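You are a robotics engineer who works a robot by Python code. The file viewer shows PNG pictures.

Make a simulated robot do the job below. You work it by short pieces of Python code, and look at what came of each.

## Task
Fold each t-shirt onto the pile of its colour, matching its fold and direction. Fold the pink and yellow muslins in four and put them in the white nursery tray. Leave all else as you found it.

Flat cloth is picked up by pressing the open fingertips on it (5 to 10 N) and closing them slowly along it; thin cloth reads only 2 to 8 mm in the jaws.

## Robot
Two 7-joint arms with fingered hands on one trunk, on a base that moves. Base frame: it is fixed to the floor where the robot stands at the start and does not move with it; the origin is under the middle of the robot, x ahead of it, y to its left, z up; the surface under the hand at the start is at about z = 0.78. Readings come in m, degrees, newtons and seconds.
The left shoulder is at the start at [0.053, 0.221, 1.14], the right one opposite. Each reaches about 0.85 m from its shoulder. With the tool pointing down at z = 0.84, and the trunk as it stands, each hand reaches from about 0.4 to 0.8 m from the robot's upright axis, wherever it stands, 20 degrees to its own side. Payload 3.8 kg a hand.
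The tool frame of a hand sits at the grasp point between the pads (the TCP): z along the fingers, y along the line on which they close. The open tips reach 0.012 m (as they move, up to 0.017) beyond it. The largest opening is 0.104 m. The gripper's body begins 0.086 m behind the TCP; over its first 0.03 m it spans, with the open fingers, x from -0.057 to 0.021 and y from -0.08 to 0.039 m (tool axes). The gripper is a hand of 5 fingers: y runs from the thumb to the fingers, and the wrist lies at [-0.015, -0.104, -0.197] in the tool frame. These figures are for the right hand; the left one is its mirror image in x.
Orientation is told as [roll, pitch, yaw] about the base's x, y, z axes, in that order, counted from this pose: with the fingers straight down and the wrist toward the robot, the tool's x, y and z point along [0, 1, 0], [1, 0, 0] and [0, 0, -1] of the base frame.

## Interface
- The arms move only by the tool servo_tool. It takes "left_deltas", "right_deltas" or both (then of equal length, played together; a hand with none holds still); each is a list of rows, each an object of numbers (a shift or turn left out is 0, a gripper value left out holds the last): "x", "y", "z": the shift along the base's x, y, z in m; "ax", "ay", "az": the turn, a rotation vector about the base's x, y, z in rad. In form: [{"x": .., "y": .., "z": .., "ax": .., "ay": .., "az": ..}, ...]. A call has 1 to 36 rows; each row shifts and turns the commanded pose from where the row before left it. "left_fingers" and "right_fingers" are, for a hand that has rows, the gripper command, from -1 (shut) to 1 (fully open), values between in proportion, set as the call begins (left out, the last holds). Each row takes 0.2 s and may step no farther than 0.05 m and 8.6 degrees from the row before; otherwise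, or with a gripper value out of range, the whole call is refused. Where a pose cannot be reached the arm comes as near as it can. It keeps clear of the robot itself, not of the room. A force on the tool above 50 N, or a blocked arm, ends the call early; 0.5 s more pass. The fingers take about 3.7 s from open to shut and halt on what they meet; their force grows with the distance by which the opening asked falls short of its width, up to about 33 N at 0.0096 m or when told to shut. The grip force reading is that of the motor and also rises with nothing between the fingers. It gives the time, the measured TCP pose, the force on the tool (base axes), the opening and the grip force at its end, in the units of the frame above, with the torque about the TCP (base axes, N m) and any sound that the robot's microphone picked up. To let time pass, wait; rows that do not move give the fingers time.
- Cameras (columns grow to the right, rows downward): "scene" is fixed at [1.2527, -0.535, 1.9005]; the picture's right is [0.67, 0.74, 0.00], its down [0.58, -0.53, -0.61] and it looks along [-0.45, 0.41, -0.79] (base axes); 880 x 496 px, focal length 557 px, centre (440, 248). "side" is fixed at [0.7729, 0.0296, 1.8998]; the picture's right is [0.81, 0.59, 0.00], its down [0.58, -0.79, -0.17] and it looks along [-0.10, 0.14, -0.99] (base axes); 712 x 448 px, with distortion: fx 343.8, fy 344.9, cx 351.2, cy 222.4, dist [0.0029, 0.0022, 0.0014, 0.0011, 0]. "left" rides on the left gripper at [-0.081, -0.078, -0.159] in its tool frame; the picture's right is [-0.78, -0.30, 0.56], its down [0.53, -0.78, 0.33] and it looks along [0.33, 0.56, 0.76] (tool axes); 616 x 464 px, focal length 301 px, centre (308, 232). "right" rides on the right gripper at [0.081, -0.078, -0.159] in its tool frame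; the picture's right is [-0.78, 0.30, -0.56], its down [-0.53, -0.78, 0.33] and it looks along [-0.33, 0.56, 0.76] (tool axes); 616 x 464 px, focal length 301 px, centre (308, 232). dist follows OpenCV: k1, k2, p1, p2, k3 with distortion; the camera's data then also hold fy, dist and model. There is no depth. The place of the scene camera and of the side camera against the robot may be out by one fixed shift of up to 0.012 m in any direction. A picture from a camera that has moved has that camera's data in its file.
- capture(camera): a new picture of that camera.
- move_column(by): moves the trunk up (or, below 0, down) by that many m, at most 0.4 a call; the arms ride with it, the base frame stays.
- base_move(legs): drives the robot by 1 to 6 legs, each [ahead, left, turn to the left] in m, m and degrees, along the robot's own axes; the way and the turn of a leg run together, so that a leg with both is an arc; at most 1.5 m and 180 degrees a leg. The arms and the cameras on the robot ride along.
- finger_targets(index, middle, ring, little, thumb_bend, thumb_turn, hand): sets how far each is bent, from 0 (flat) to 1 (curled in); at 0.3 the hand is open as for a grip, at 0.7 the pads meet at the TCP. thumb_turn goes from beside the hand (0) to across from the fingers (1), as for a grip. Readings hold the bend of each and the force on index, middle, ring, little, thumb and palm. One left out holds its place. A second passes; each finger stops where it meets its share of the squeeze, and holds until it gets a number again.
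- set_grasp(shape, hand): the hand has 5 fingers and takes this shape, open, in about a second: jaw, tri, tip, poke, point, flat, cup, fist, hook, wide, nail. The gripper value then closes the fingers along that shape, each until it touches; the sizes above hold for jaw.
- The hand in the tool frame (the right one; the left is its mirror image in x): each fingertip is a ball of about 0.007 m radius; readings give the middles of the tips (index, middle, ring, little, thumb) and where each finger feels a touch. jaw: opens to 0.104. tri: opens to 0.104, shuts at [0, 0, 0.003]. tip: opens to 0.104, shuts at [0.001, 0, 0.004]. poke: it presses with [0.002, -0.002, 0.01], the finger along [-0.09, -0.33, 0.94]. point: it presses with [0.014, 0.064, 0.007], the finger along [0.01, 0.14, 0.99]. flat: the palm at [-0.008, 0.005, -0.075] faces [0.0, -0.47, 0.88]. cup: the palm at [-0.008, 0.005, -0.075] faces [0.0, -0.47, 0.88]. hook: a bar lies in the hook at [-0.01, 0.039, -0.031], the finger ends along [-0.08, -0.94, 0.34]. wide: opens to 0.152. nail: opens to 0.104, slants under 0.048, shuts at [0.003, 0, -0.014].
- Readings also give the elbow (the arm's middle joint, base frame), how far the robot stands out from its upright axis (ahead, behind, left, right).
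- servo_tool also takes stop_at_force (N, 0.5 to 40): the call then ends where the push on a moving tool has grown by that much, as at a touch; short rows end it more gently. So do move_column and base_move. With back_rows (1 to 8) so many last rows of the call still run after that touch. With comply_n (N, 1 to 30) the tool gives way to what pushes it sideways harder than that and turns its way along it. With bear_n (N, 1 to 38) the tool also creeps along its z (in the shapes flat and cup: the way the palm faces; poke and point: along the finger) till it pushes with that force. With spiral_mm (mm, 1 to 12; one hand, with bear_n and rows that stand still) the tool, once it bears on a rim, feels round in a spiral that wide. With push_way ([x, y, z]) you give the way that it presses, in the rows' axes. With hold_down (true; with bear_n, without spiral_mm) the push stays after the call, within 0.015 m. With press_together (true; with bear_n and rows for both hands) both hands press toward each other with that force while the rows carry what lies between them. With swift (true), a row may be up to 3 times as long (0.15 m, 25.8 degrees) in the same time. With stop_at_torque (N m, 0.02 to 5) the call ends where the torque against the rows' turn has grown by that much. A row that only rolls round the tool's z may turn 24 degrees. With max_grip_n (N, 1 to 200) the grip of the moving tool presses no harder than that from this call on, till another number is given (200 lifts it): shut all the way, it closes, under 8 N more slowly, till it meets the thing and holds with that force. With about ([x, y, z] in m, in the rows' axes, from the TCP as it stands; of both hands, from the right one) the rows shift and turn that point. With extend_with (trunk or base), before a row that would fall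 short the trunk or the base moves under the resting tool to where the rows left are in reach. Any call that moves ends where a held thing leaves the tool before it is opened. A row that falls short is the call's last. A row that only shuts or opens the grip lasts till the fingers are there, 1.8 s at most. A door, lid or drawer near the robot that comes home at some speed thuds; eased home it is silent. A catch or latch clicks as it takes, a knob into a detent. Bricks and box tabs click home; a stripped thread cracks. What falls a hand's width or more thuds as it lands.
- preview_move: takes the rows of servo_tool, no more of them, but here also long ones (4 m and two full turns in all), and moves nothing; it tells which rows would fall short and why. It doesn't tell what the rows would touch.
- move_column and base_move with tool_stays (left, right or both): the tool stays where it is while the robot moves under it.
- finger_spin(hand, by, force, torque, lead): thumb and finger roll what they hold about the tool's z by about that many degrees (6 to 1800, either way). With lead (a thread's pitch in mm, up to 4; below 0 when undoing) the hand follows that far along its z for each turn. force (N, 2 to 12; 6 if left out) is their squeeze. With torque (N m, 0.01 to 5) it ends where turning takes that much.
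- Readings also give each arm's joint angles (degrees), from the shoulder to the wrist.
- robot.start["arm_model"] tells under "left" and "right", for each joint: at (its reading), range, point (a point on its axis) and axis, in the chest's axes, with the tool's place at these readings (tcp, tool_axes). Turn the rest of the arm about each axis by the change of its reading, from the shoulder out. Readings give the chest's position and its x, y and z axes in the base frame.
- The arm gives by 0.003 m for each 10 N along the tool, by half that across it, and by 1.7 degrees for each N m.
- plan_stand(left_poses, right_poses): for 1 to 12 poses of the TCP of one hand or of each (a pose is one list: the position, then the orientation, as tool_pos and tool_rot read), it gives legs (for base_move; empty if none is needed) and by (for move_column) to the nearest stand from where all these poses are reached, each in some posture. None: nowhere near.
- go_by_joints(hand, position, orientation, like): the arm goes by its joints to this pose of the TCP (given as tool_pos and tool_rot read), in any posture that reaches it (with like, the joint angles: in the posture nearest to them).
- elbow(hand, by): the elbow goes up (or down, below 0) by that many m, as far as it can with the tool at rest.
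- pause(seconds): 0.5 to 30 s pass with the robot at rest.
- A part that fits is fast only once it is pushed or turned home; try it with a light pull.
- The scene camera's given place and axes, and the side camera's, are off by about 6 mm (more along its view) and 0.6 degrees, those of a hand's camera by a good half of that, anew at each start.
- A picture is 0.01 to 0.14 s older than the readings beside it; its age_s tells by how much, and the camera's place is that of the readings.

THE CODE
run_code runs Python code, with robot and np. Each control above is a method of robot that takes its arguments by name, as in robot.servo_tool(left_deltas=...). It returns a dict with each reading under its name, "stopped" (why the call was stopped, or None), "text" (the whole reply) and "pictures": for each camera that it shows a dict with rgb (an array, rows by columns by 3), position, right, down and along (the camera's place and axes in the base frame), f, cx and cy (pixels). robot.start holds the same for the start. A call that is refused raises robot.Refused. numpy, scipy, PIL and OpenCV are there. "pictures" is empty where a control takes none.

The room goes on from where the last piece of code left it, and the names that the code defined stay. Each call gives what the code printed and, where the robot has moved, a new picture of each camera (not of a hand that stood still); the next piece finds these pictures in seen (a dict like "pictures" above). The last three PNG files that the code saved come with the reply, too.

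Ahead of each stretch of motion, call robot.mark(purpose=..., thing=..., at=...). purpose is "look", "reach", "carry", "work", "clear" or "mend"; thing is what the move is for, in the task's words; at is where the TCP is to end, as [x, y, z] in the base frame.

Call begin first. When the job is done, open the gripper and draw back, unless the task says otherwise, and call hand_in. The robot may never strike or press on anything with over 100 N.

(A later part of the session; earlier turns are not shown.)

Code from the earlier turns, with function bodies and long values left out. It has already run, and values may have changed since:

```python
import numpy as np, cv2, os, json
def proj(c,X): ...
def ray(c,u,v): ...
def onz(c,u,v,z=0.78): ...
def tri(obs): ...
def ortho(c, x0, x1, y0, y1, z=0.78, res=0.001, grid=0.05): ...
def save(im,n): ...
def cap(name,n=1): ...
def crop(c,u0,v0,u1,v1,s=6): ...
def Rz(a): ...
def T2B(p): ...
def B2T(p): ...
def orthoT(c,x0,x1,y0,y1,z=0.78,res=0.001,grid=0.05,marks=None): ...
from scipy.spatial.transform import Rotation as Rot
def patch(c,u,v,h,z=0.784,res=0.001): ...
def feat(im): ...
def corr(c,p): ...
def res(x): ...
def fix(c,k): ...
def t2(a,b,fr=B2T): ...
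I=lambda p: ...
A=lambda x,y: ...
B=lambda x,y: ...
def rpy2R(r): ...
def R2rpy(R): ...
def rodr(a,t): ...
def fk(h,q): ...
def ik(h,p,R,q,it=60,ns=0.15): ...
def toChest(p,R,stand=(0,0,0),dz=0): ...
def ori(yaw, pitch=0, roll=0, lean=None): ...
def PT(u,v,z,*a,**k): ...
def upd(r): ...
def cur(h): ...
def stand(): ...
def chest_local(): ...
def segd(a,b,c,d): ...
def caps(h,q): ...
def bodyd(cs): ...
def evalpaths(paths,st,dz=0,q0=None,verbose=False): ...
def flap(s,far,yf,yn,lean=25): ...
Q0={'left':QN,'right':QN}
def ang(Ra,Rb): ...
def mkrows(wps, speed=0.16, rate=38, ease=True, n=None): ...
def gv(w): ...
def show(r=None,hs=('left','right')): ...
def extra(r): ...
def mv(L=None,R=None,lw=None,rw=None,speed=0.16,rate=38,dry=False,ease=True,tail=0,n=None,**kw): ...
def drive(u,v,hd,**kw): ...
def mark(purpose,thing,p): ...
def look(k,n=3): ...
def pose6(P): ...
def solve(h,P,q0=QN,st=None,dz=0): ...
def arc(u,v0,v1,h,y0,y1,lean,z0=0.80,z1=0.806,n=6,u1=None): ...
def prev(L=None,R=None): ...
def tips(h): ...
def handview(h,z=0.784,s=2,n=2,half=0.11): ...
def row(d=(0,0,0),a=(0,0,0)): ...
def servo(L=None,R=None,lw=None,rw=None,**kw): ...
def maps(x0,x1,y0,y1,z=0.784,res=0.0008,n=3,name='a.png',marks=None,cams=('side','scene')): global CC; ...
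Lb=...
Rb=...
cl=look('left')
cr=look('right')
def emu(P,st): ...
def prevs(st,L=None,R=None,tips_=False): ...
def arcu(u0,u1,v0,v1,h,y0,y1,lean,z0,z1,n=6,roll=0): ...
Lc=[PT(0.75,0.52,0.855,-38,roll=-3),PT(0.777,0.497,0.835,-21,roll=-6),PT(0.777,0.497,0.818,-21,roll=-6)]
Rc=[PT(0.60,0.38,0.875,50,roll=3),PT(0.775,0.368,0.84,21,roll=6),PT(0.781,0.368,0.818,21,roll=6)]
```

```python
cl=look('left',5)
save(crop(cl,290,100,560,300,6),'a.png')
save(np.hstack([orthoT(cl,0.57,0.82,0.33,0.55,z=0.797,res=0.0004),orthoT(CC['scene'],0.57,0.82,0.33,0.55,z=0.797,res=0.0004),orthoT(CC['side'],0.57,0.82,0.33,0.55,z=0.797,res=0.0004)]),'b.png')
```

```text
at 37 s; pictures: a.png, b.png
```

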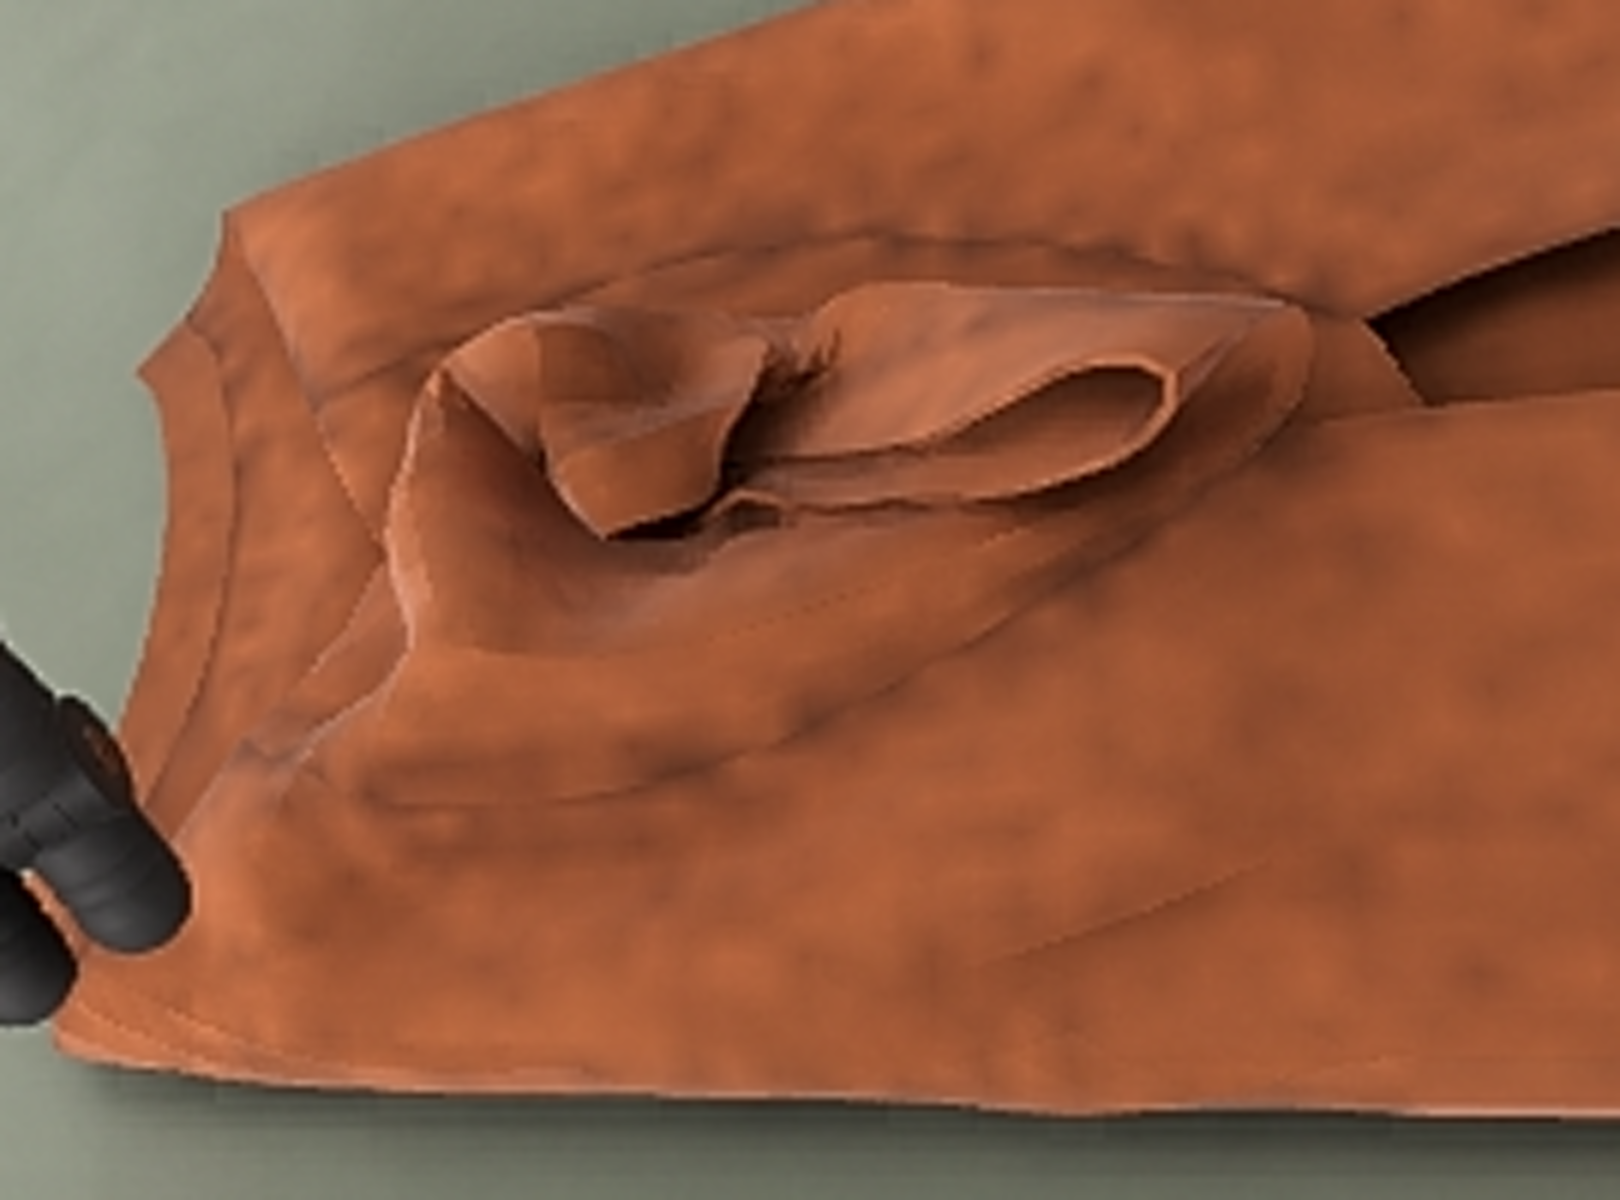

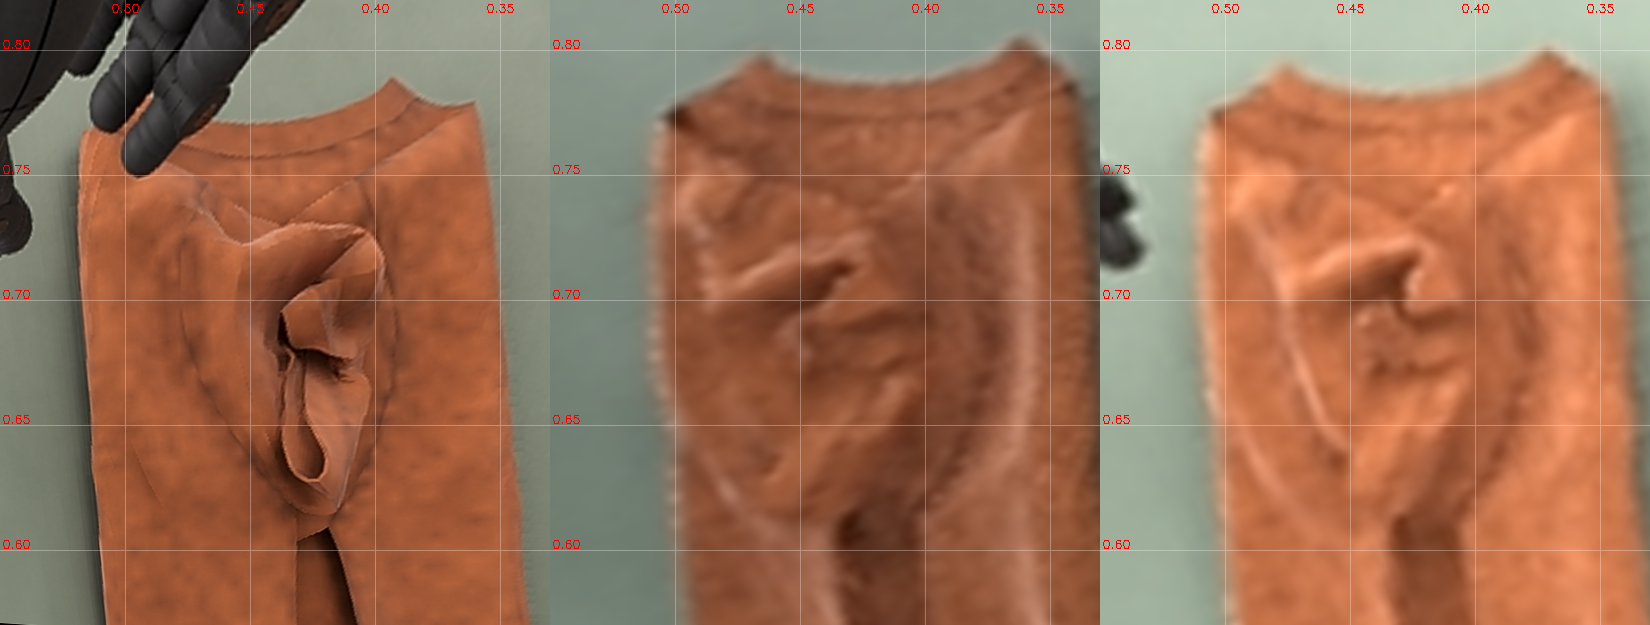

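```python
Ls=[PT(0.662,0.51,0.828,-70,lean=(0,-1,5)),PT(0.654,0.482,0.8135,-76,lean=(0,-1,8)),PT(0.657,0.43,0.814,-76,lean=(0,-1,8)),PT(0.66,0.385,0.814,-74,lean=(0,-1,8)),PT(0.675,0.38,0.845,-64,lean=(0,-1,4))]
prev(Ls)
mark('mend','orange t-shirt',Ls[-2])
r=mv(Ls,None,speed=0.1)
maps(0.3,0.88,0.2,0.7)
cl=look('left',3);save(crop(cl,220,200,560,464,4),'b.png')
```

```text
every row is in reach
left fingertips at the last pose, as now bent (base frame): [[0.561, 0.524, 0.84], [0.574, 0.535, 0.841], [0.587, 0.546, 0.844], [0.599, 0.553, 0.858], [0.535, 0.562, 0.844]]
  > left joints allow a turn about the tool's z of: [30.0, -70.0]
t 40.1 stopped: None
  left [0.6751 0.3788 0.8458] [  1.8   3.8 -63.8] w 0.0291 F [0.3, 0.4, -0.2] ff [0.1, 0.0, 0.0, 0.0, 0.0, 0.0] q [64, 5, -46, 64, 53, -73, -26]
at 40 s; pictures: scene, left, side, a.png, b.png
```

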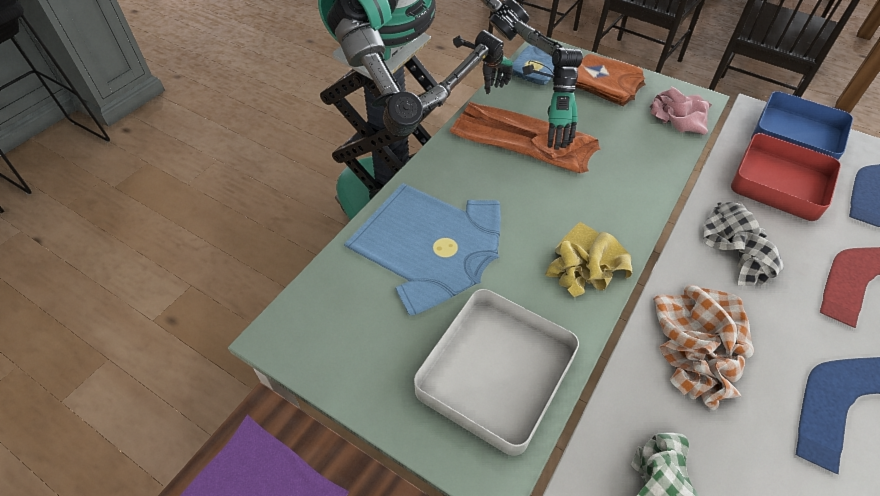

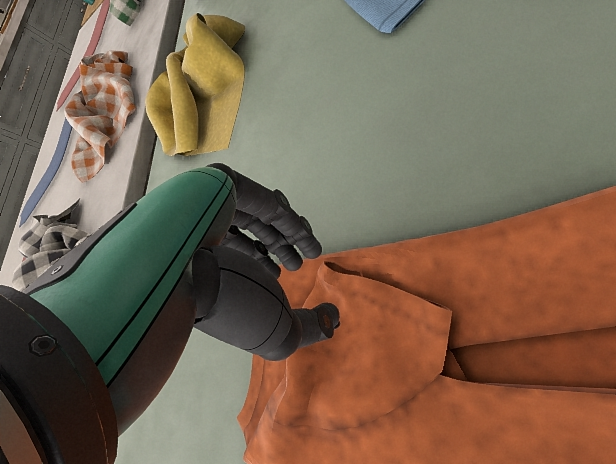

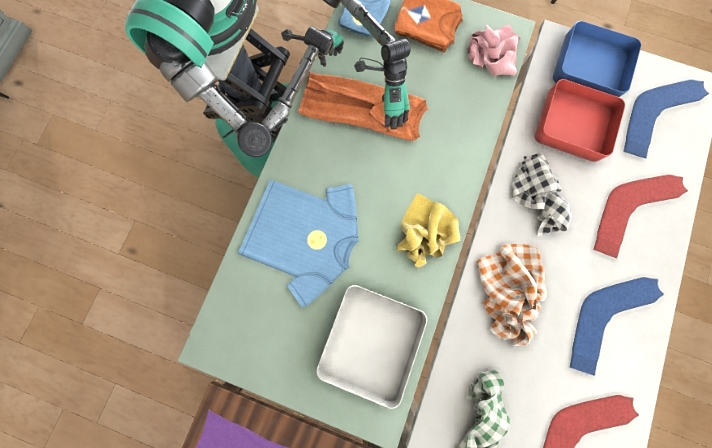

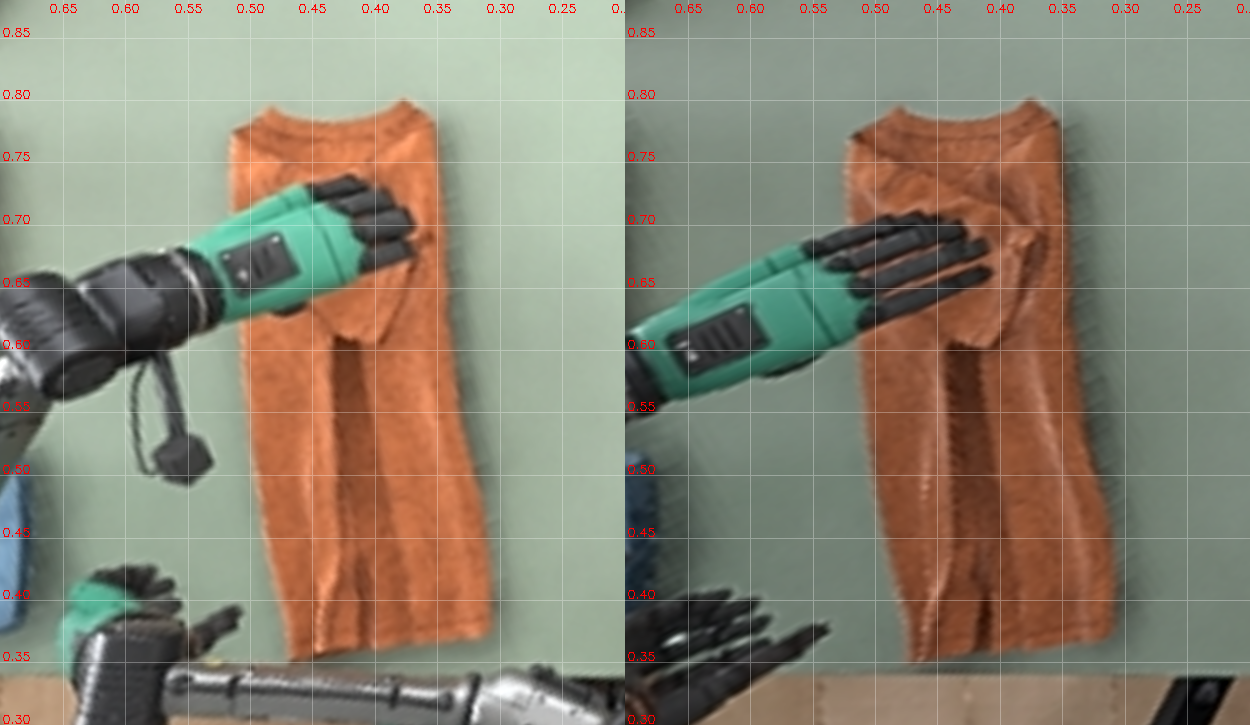

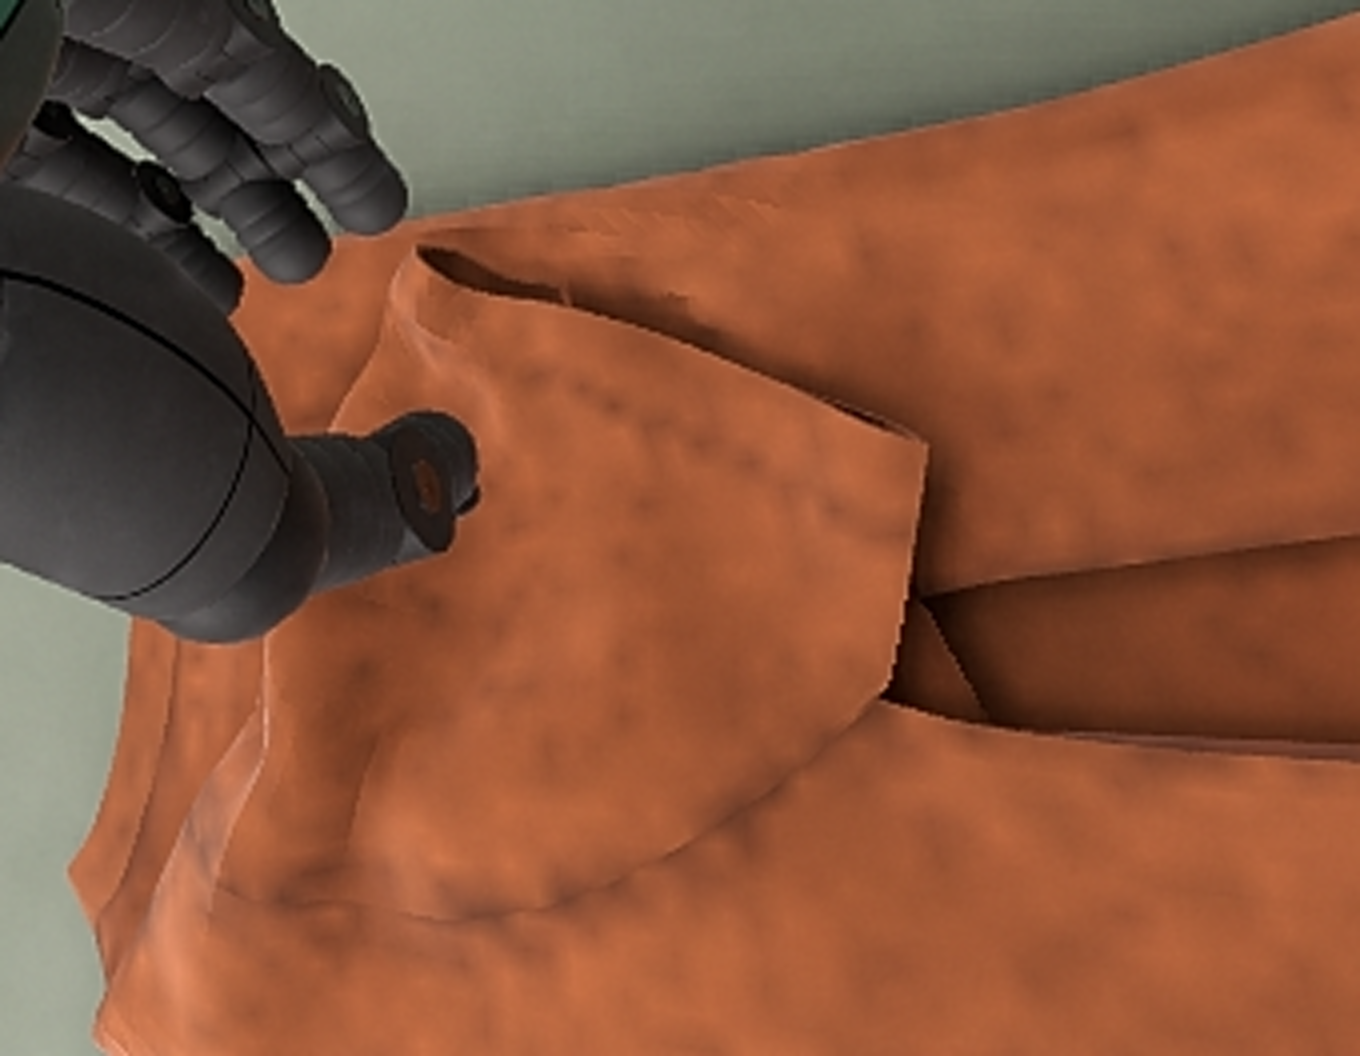

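```python
Lc=[PT(0.74,0.50,0.858,-42,roll=-3),PT(0.776,0.498,0.838,-21,roll=-6),PT(0.776,0.497,0.816,-21,roll=-6)]
Rc=[PT(0.56,0.38,0.875,58,roll=3),PT(0.772,0.367,0.84,21,roll=6),PT(0.781,0.369,0.816,21,roll=6)]
mv(Lc,Rc,dry=True)
mark('reach','orange t-shirt',Lc[-1])
r=mv(Lc,Rc,lw=0.023,rw=0.023,speed=0.19)
cl,a=handview('left');cr,b=handview('right')
save(np.hstack([a[300:850,300:1100],b[300:850,130:930]]),'b.png')
```

```text
rows 16 {'mg': 27.0, 'er': 0.0, 'body': 0.093, 'arms': 0.015, 'elb': 0.99}
every row is in reach
left fingertips at the last pose, as now bent (base frame): [[0.639, 0.676, 0.813], [0.64, 0.693, 0.811], [0.642, 0.71, 0.812], [0.646, 0.725, 0.824], [0.594, 0.686, 0.813]]
right fingertips at the last pose, as now bent (base frame): [[0.67, 0.58, 0.813], [0.68, 0.566, 0.811], [0.691, 0.552, 0.813], [0.702, 0.542, 0.824], [0.638, 0.548, 0.813]]
  > left joints allow a turn about the tool's z of: [30.0, -70.0]
  > right joints allow a turn about the tool's z of: [60.0, -20.0]
t 43.2 stopped: None
  left [0.7764 0.4971 0.8154] [ -6.   -0.4 -21. ] w 0.0232 F [0.7, 0.4, -0.3] ff [0.1, 0.0, 0.1, 0.0, 0.1, 0.0] q [64, 8, -38, 50, 40, -59, 1]
  right [0.7813 0.3695 0.8159] [ 5.9  0.2 20.8] w 0.0232 F [-0.5, -0.2, 0.1] ff [0.0, 0.0, 0.0, 0.0, 0.0, 0.1] q [73, 12, -57, 46, 55, -53, 8]
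at 43 s; pictures: scene, right, left, side, b.png
```

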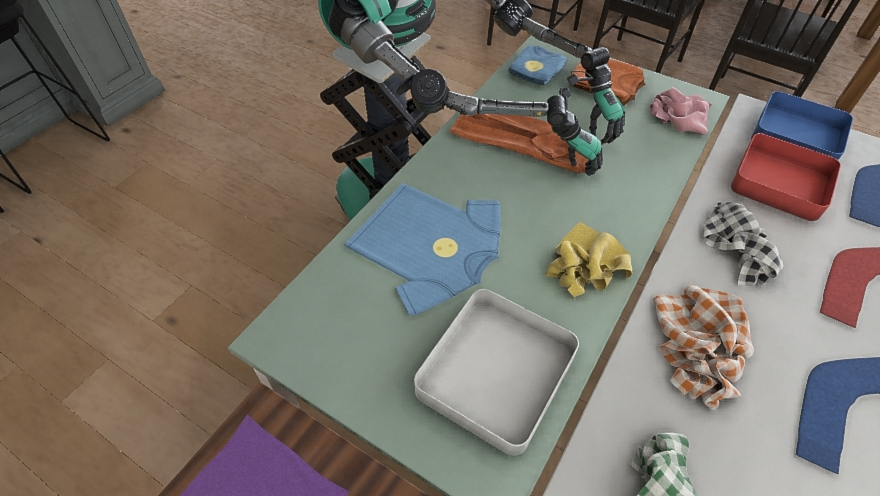

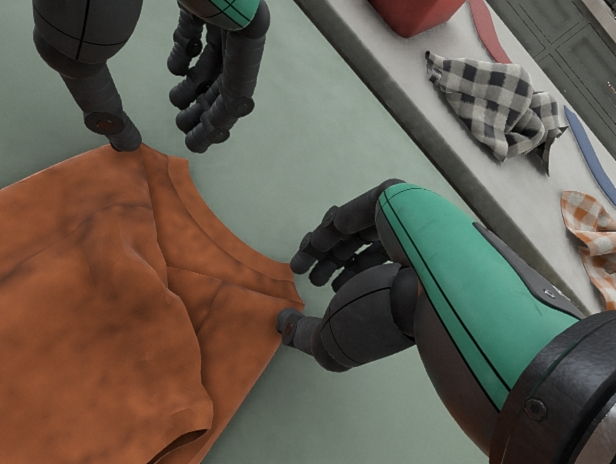

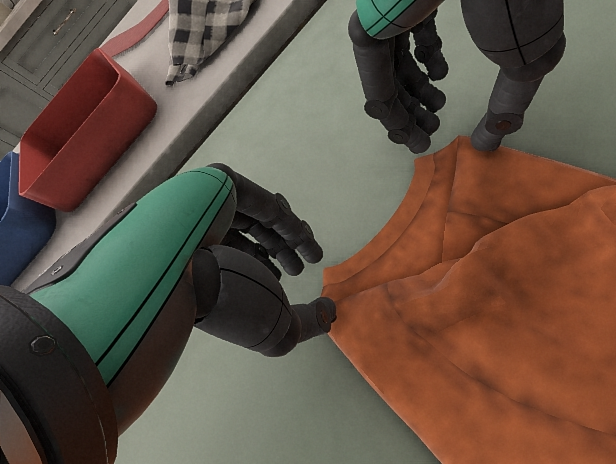

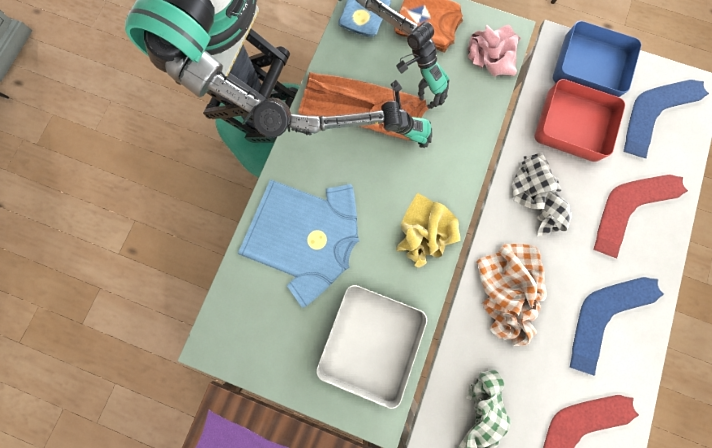

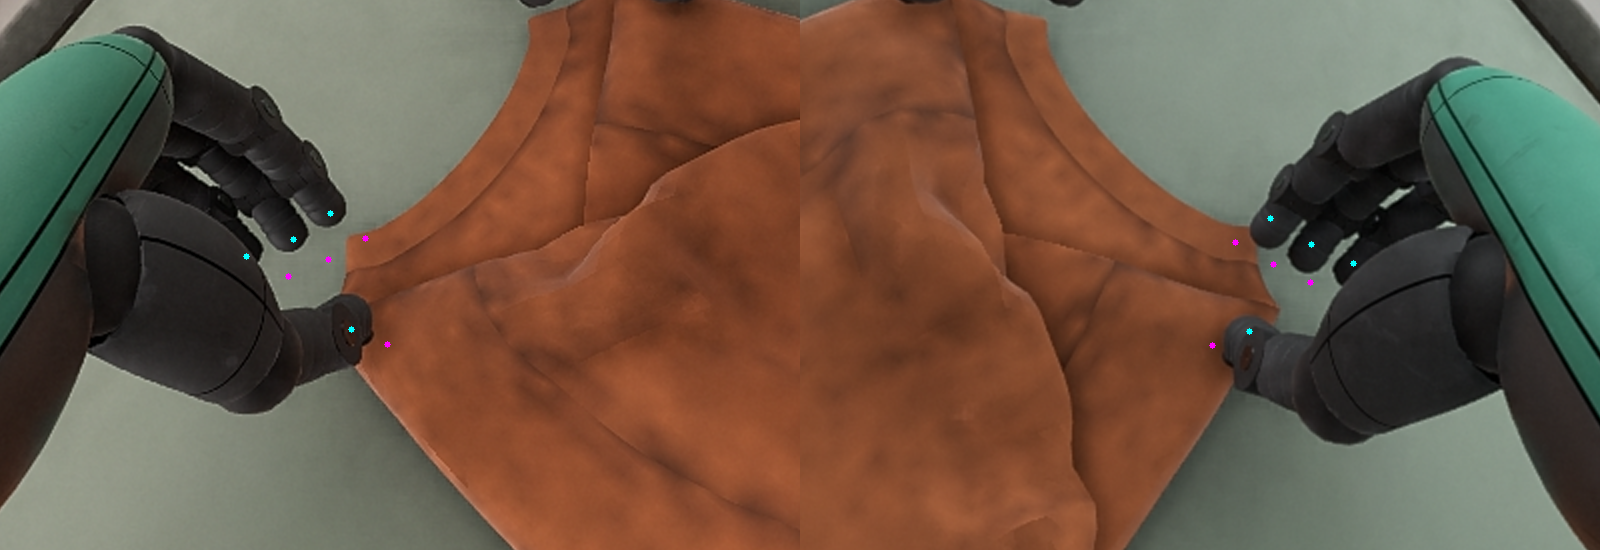

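```python
mark('reach','orange t-shirt',[0.765,0.50,0.795])
r=servo([row((-0.002,0,-0.011)),row((0,0,-0.006)),row(),row()],[row((0,0,-0.011)),row((0,0,-0.005)),row(),row()],bear_n=6)
yl=cur('left')[1][:,1]*[1,1,0];yr=cur('right')[1][:,1]*[1,1,0]
r=servo([row(-yl*0.003)]*4+[row()]*2,[row(-yr*0.003)]*4+[row()]*2,lw=0,rw=0,bear_n=6)
cl=look('left');cr=look('right')
save(np.hstack([crop(cl,240,90,560,400,3),crop(cr,70,90,390,400,3)]),'b.png')
maps(0.3,0.88,0.2,0.7)
```

```text
> left joints allow a turn about the tool's z of: [20.0, -60.0]
  > right joints allow a turn about the tool's z of: [60.0, -20.0]
t 44.5 stopped: None
  left [0.7735 0.4962 0.7944] [ -5.9  -0.4 -21. ] w 0.0238 F [-0.5, 1.1, 7.1] ff [0.0, 0.1, 0.0, 0.0, 0.0, 0.0] q [63, 8, -38, 48, 40, -56, 0]
  right [0.7803 0.3696 0.8005] [ 5.8  0.1 20.9] w 0.0224 F [0.3, -0.9, 7.6] ff [0.0, 0.1, 0.0, 0.0, 0.0, 0.0] q [72, 10, -57, 44, 54, -51, 7]
  > left joints allow a turn about the tool's z of: [30.0, -70.0]
  > right joints allow a turn about the tool's z of: [70.0, -30.0]
t 46.2 stopped: None
  left [0.762  0.4999 0.7946] [ -6.   -0.5 -21.2] w 0.0 F [-0.3, 0.3, 5.1] ff [0.1, 0.0, 0.0, 0.1, 0.0, 0.0] q [60, 10, -38, 54, 39, -58, 2]
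  right [0.7695 0.3656 0.8014] [ 5.9 -0.1 20.8] w 0.0 F [-0.4, 0.8, 6.0] ff [0.0, 0.0, 0.1, 0.0, 0.0, 0.0] q [70, 14, -57, 50, 53, -52, 10]
at 49 s; pictures: scene, right, left, side, b.png, a.png
```

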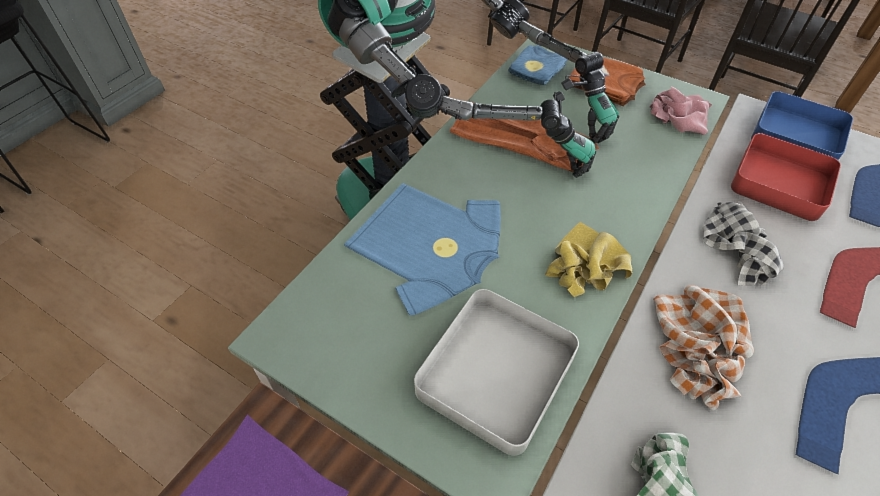

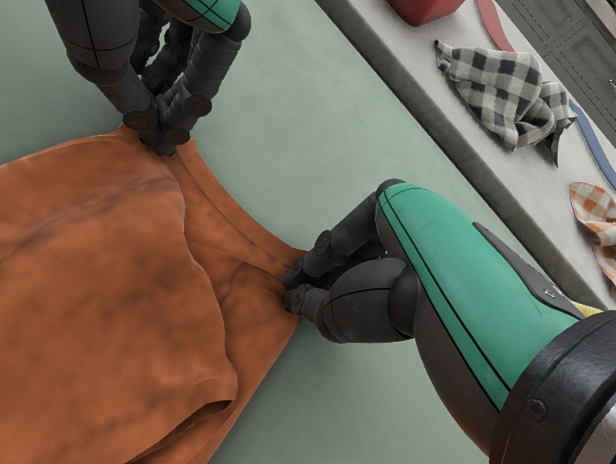

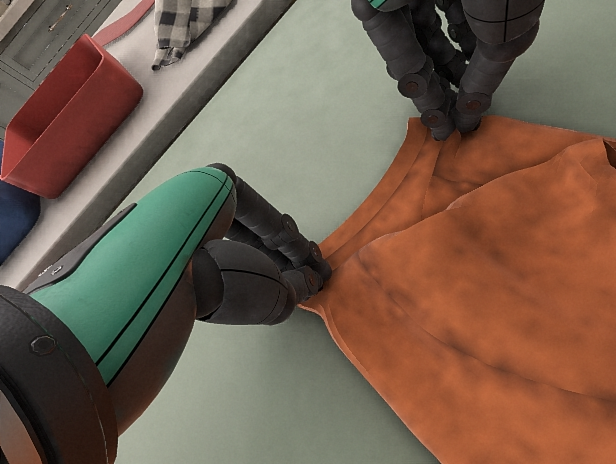

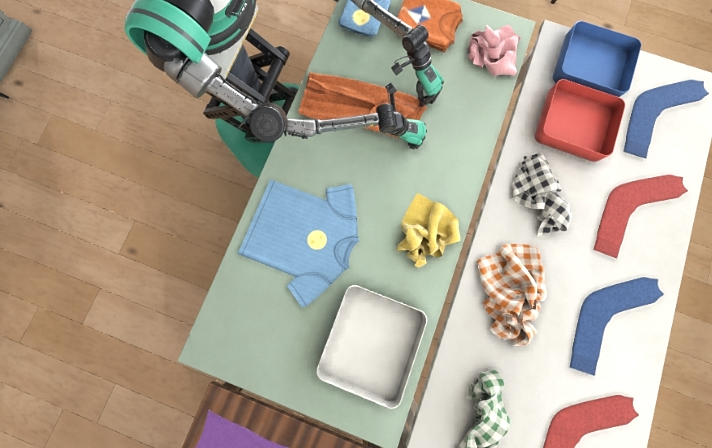

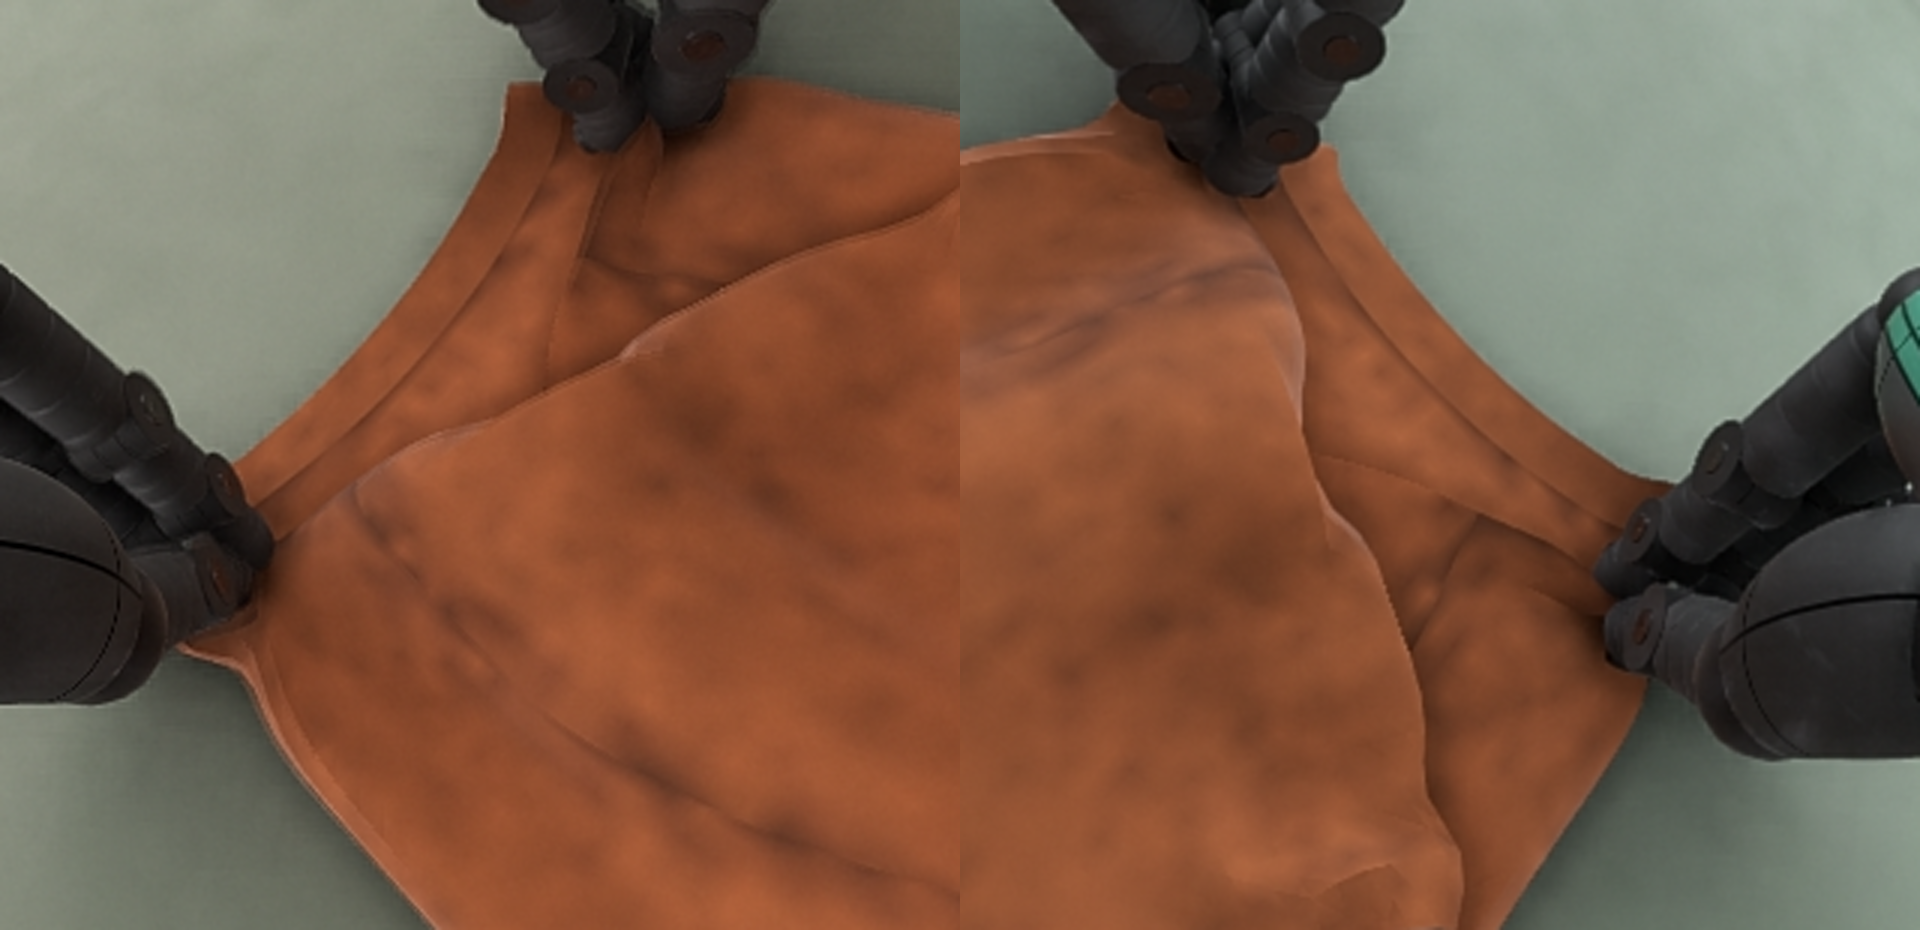

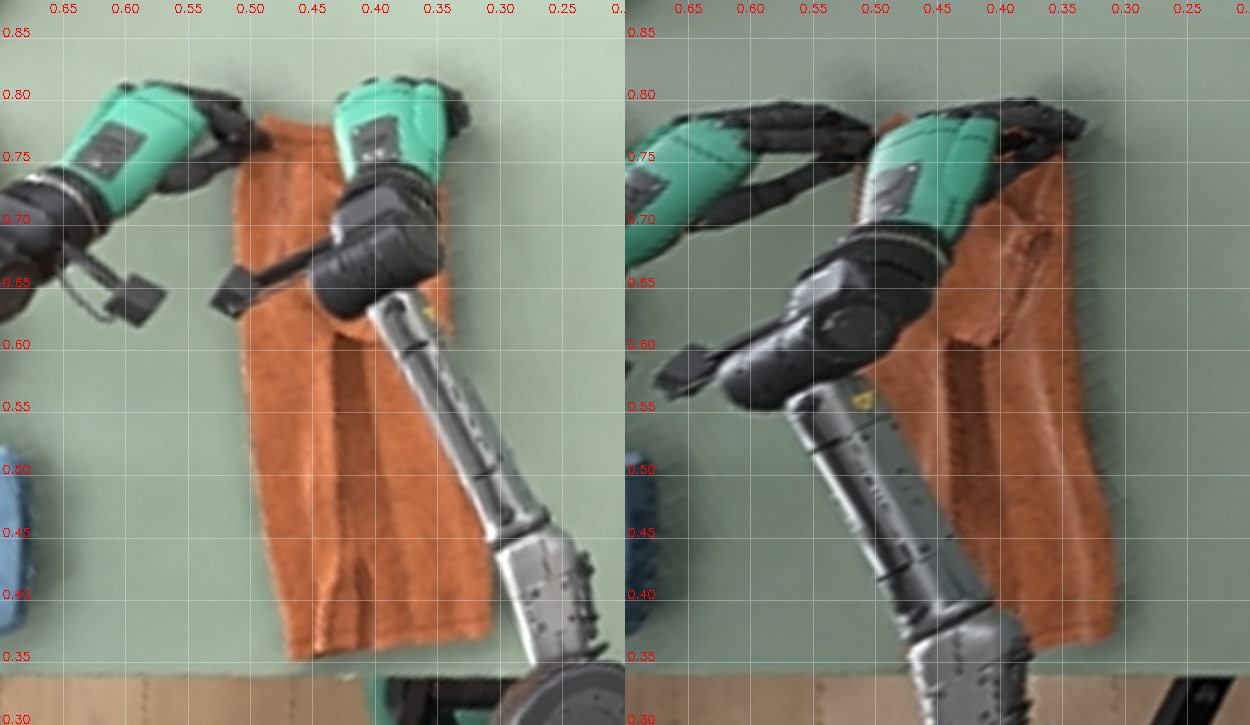

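```python
mark('work','orange t-shirt',[0.755,0.5,0.825])
r=mv([PT(0.756,0.4995,0.825,-21,roll=-6)],[PT(0.7635,0.3655,0.831,21,roll=6)],speed=0.08)
cl=look('left');cr=look('right')
save(np.hstack([crop(cl,240,90,560,400,3),crop(cr,70,90,390,400,3)]),'b.png')
```

```text
> left joints allow a turn about the tool's z of: [40.0, -80.0]
  > right joints allow a turn about the tool's z of: [70.0, -30.0]
t 49.8 stopped: None
  left [0.757  0.5004 0.8212] [ -6.2   0.3 -21. ] w 0.0 F [0.3, 0.2, -0.2] ff [0.1, 0.0, 0.1, 0.0, 0.0, 0.0] q [61, 12, -37, 59, 39, -63, 4]
  right [0.7635 0.3649 0.8276] [ 5.8  0.1 21.3] w 0.0 F [0.0, -0.2, -0.2] ff [0.0, 0.1, 0.0, 0.0, 0.0, 0.0] q [70, 17, -57, 57, 53, -56, 12]
at 50 s; pictures: scene, right, left, side, b.png
```

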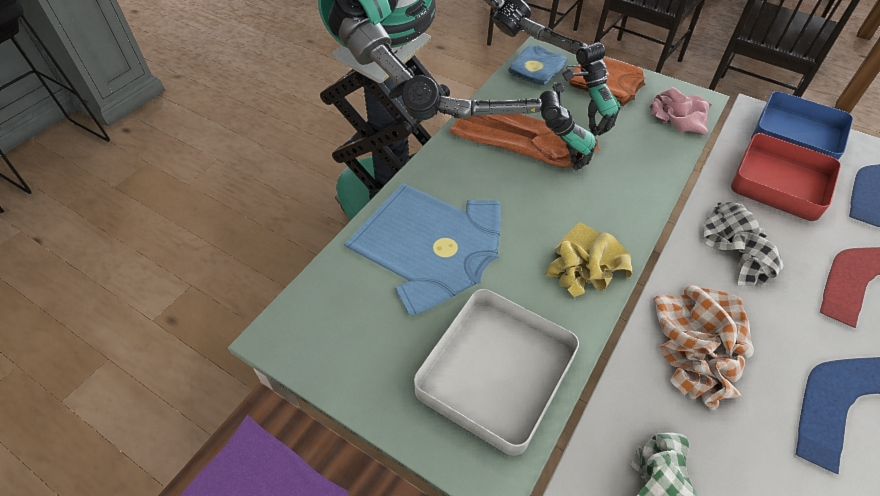

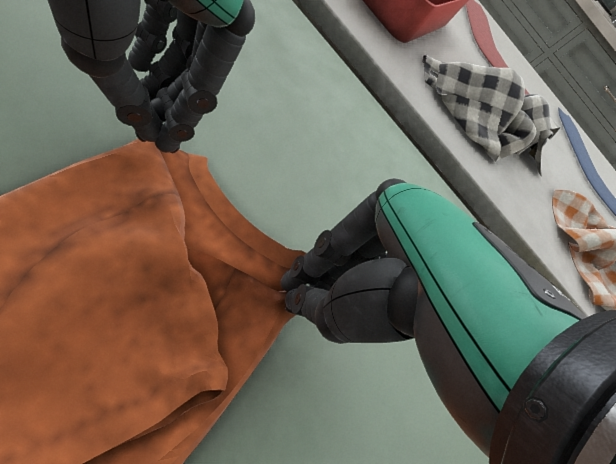

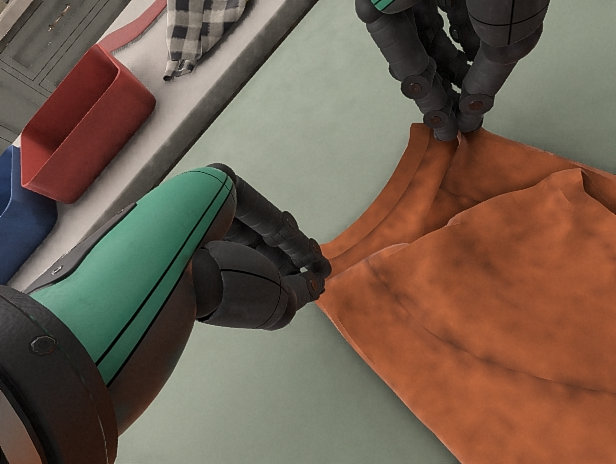

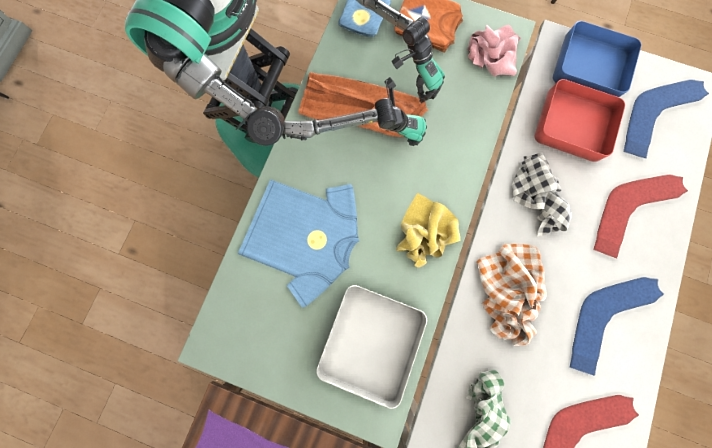

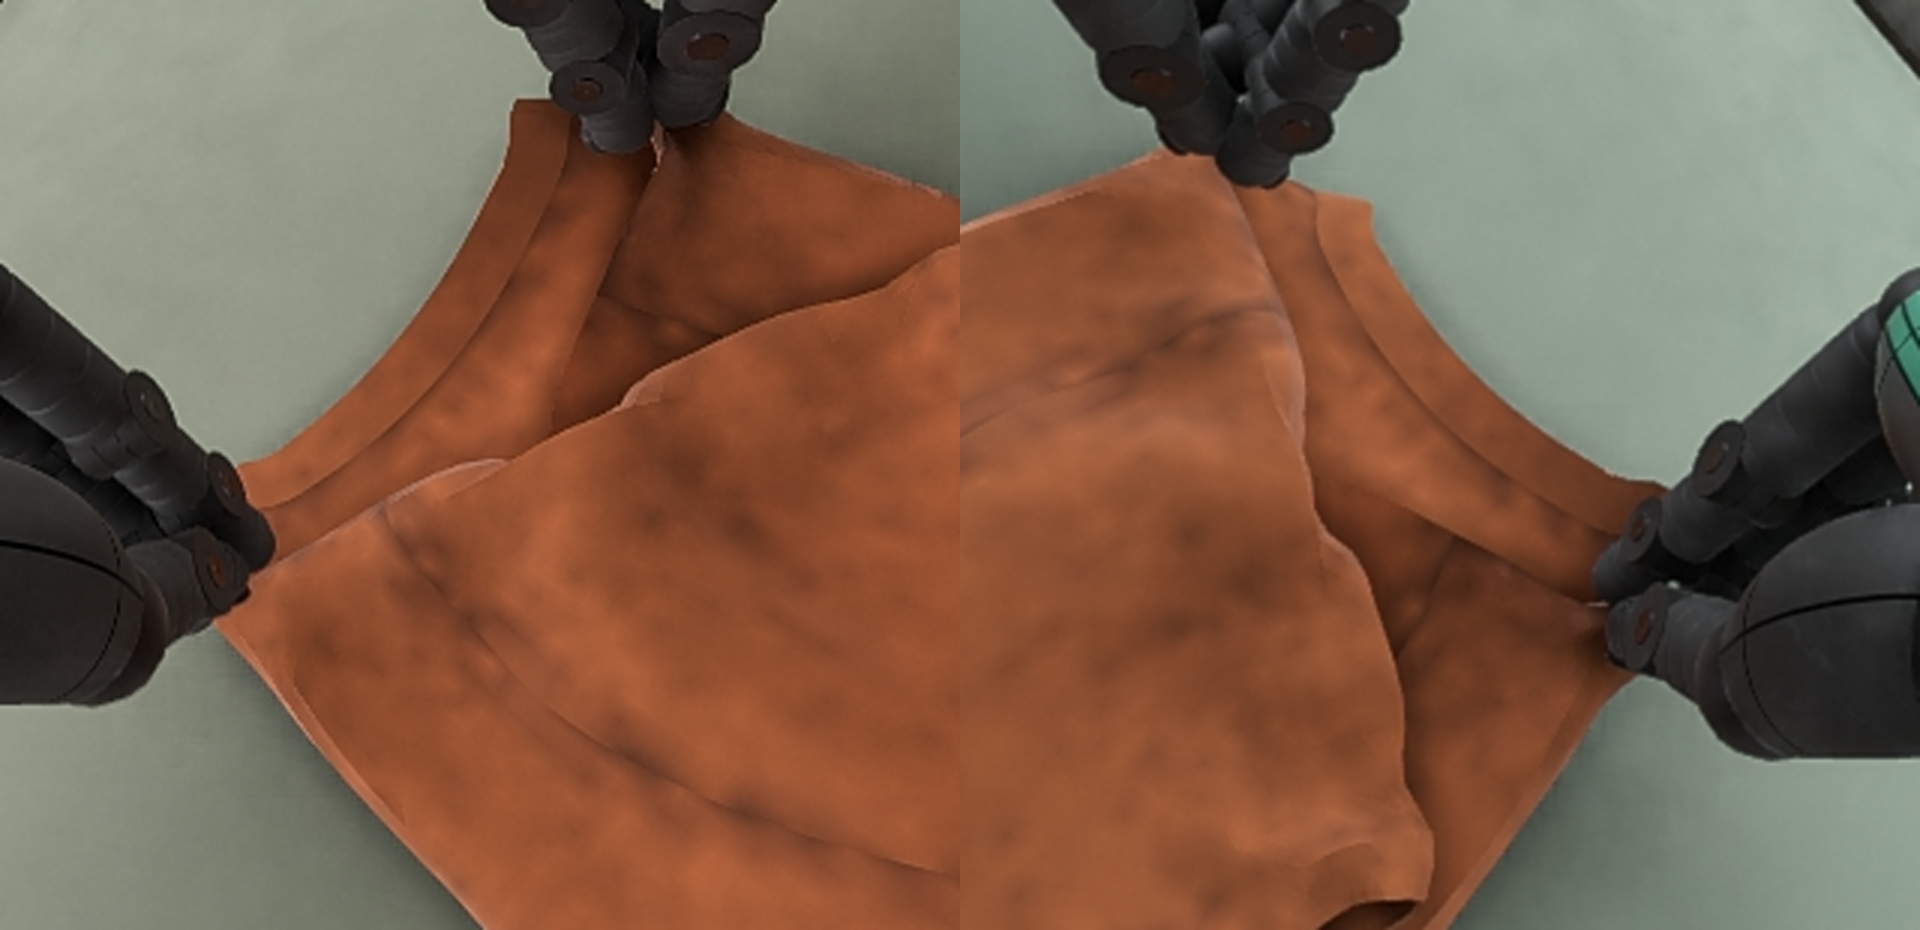

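```python
maps(0.65,0.85,0.3,0.58,res=0.0004,cams=('right','left'),z=0.785)
print(B2T(onz(CC['right'],207,157,0.785)),B2T(onz(CC['right'],135,140,0.788)))
```

```text
[0.80265956 0.48386012 0.785     ] [0.7648745  0.51701451 0.788     ]
at 50 s; pictures: a.png
```

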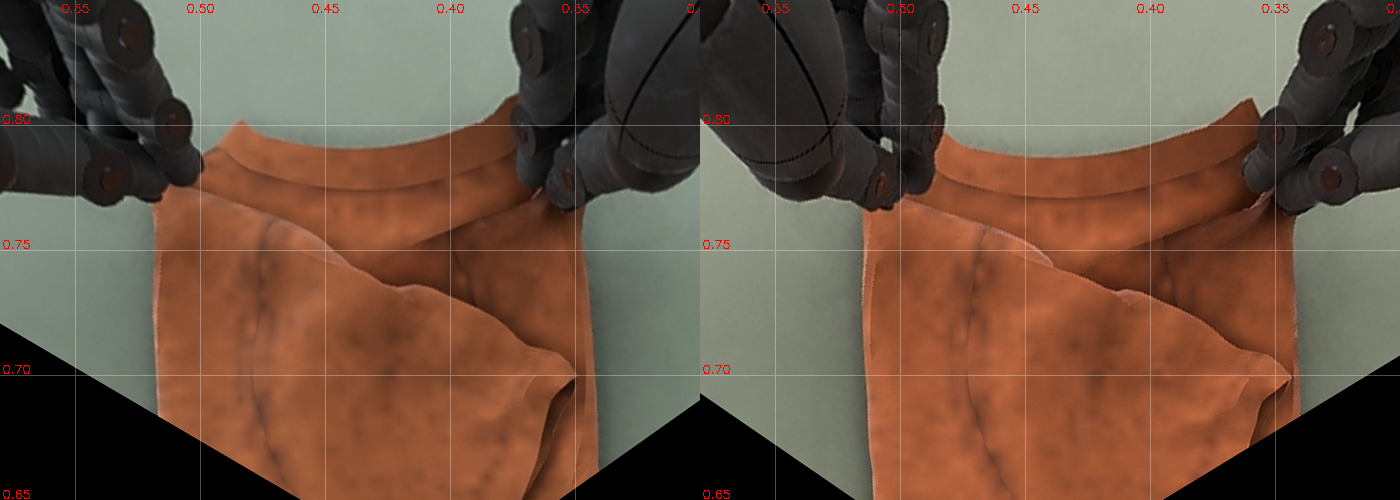

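```python
Lg=[PT(0.763,0.490,0.819,-29),PT(0.764,0.488,0.806,-30)]
prev(Lg)
mark('mend','orange t-shirt',[0.764,0.488,0.794])
r=mv(Lg,None,lw=0.032,n=6)
r=servo([row((0,0,-0.008)),row((0,0,-0.002)),row(),row()],None,bear_n=7)
yl=cur('left')[1][:,1]*[1,1,0]
r=servo([row(-yl*0.0032)]*5+[row()]*2,None,lw=0,bear_n=7)
cl=look('left');cr=look('right')
save(np.hstack([crop(cl,240,90,560,400,3),crop(cr,70,90,390,400,3)]),'b.png')
```

```text
every row is in reach
left fingertips at the last pose, as now bent (base frame): [[0.612, 0.663, 0.801], [0.612, 0.682, 0.803], [0.618, 0.698, 0.806], [0.623, 0.711, 0.818], [0.607, 0.672, 0.805]]
  > left joints allow a turn about the tool's z of: [30.0, -80.0]
t 51.9 stopped: None
  left [0.7634 0.487  0.8056] [  0.1   0.  -29.9] w 0.033 F [0.0, 0.1, -0.2] ff [0.0, 0.0, 0.0, 0.0, 0.1, 0.1] q [63, 9, -40, 53, 40, -60, -6]
  > left joints allow a turn about the tool's z of: [30.0, -70.0]
t 53.0 stopped: None
  left [0.7636 0.4877 0.794 ] [  0.2   0.1 -29.8] w 0.0336 F [-1.2, 0.2, 8.9] ff [0.0, 0.1, 0.0, 0.0, 0.0, 0.0] q [63, 8, -40, 51, 40, -58, -7]
  > left joints allow a turn about the tool's z of: [30.0, -80.0]
t 54.9 stopped: None
  left [0.7505 0.4945 0.7952] [  0.1  -0.3 -29.8] w 0.0 F [2.2, -1.0, 7.6] ff [0.0, 0.0, 0.0, 0.1, 0.0, 0.0] q [60, 11, -40, 59, 39, -60, -5]
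at 55 s; pictures: scene, left, side, b.png
```

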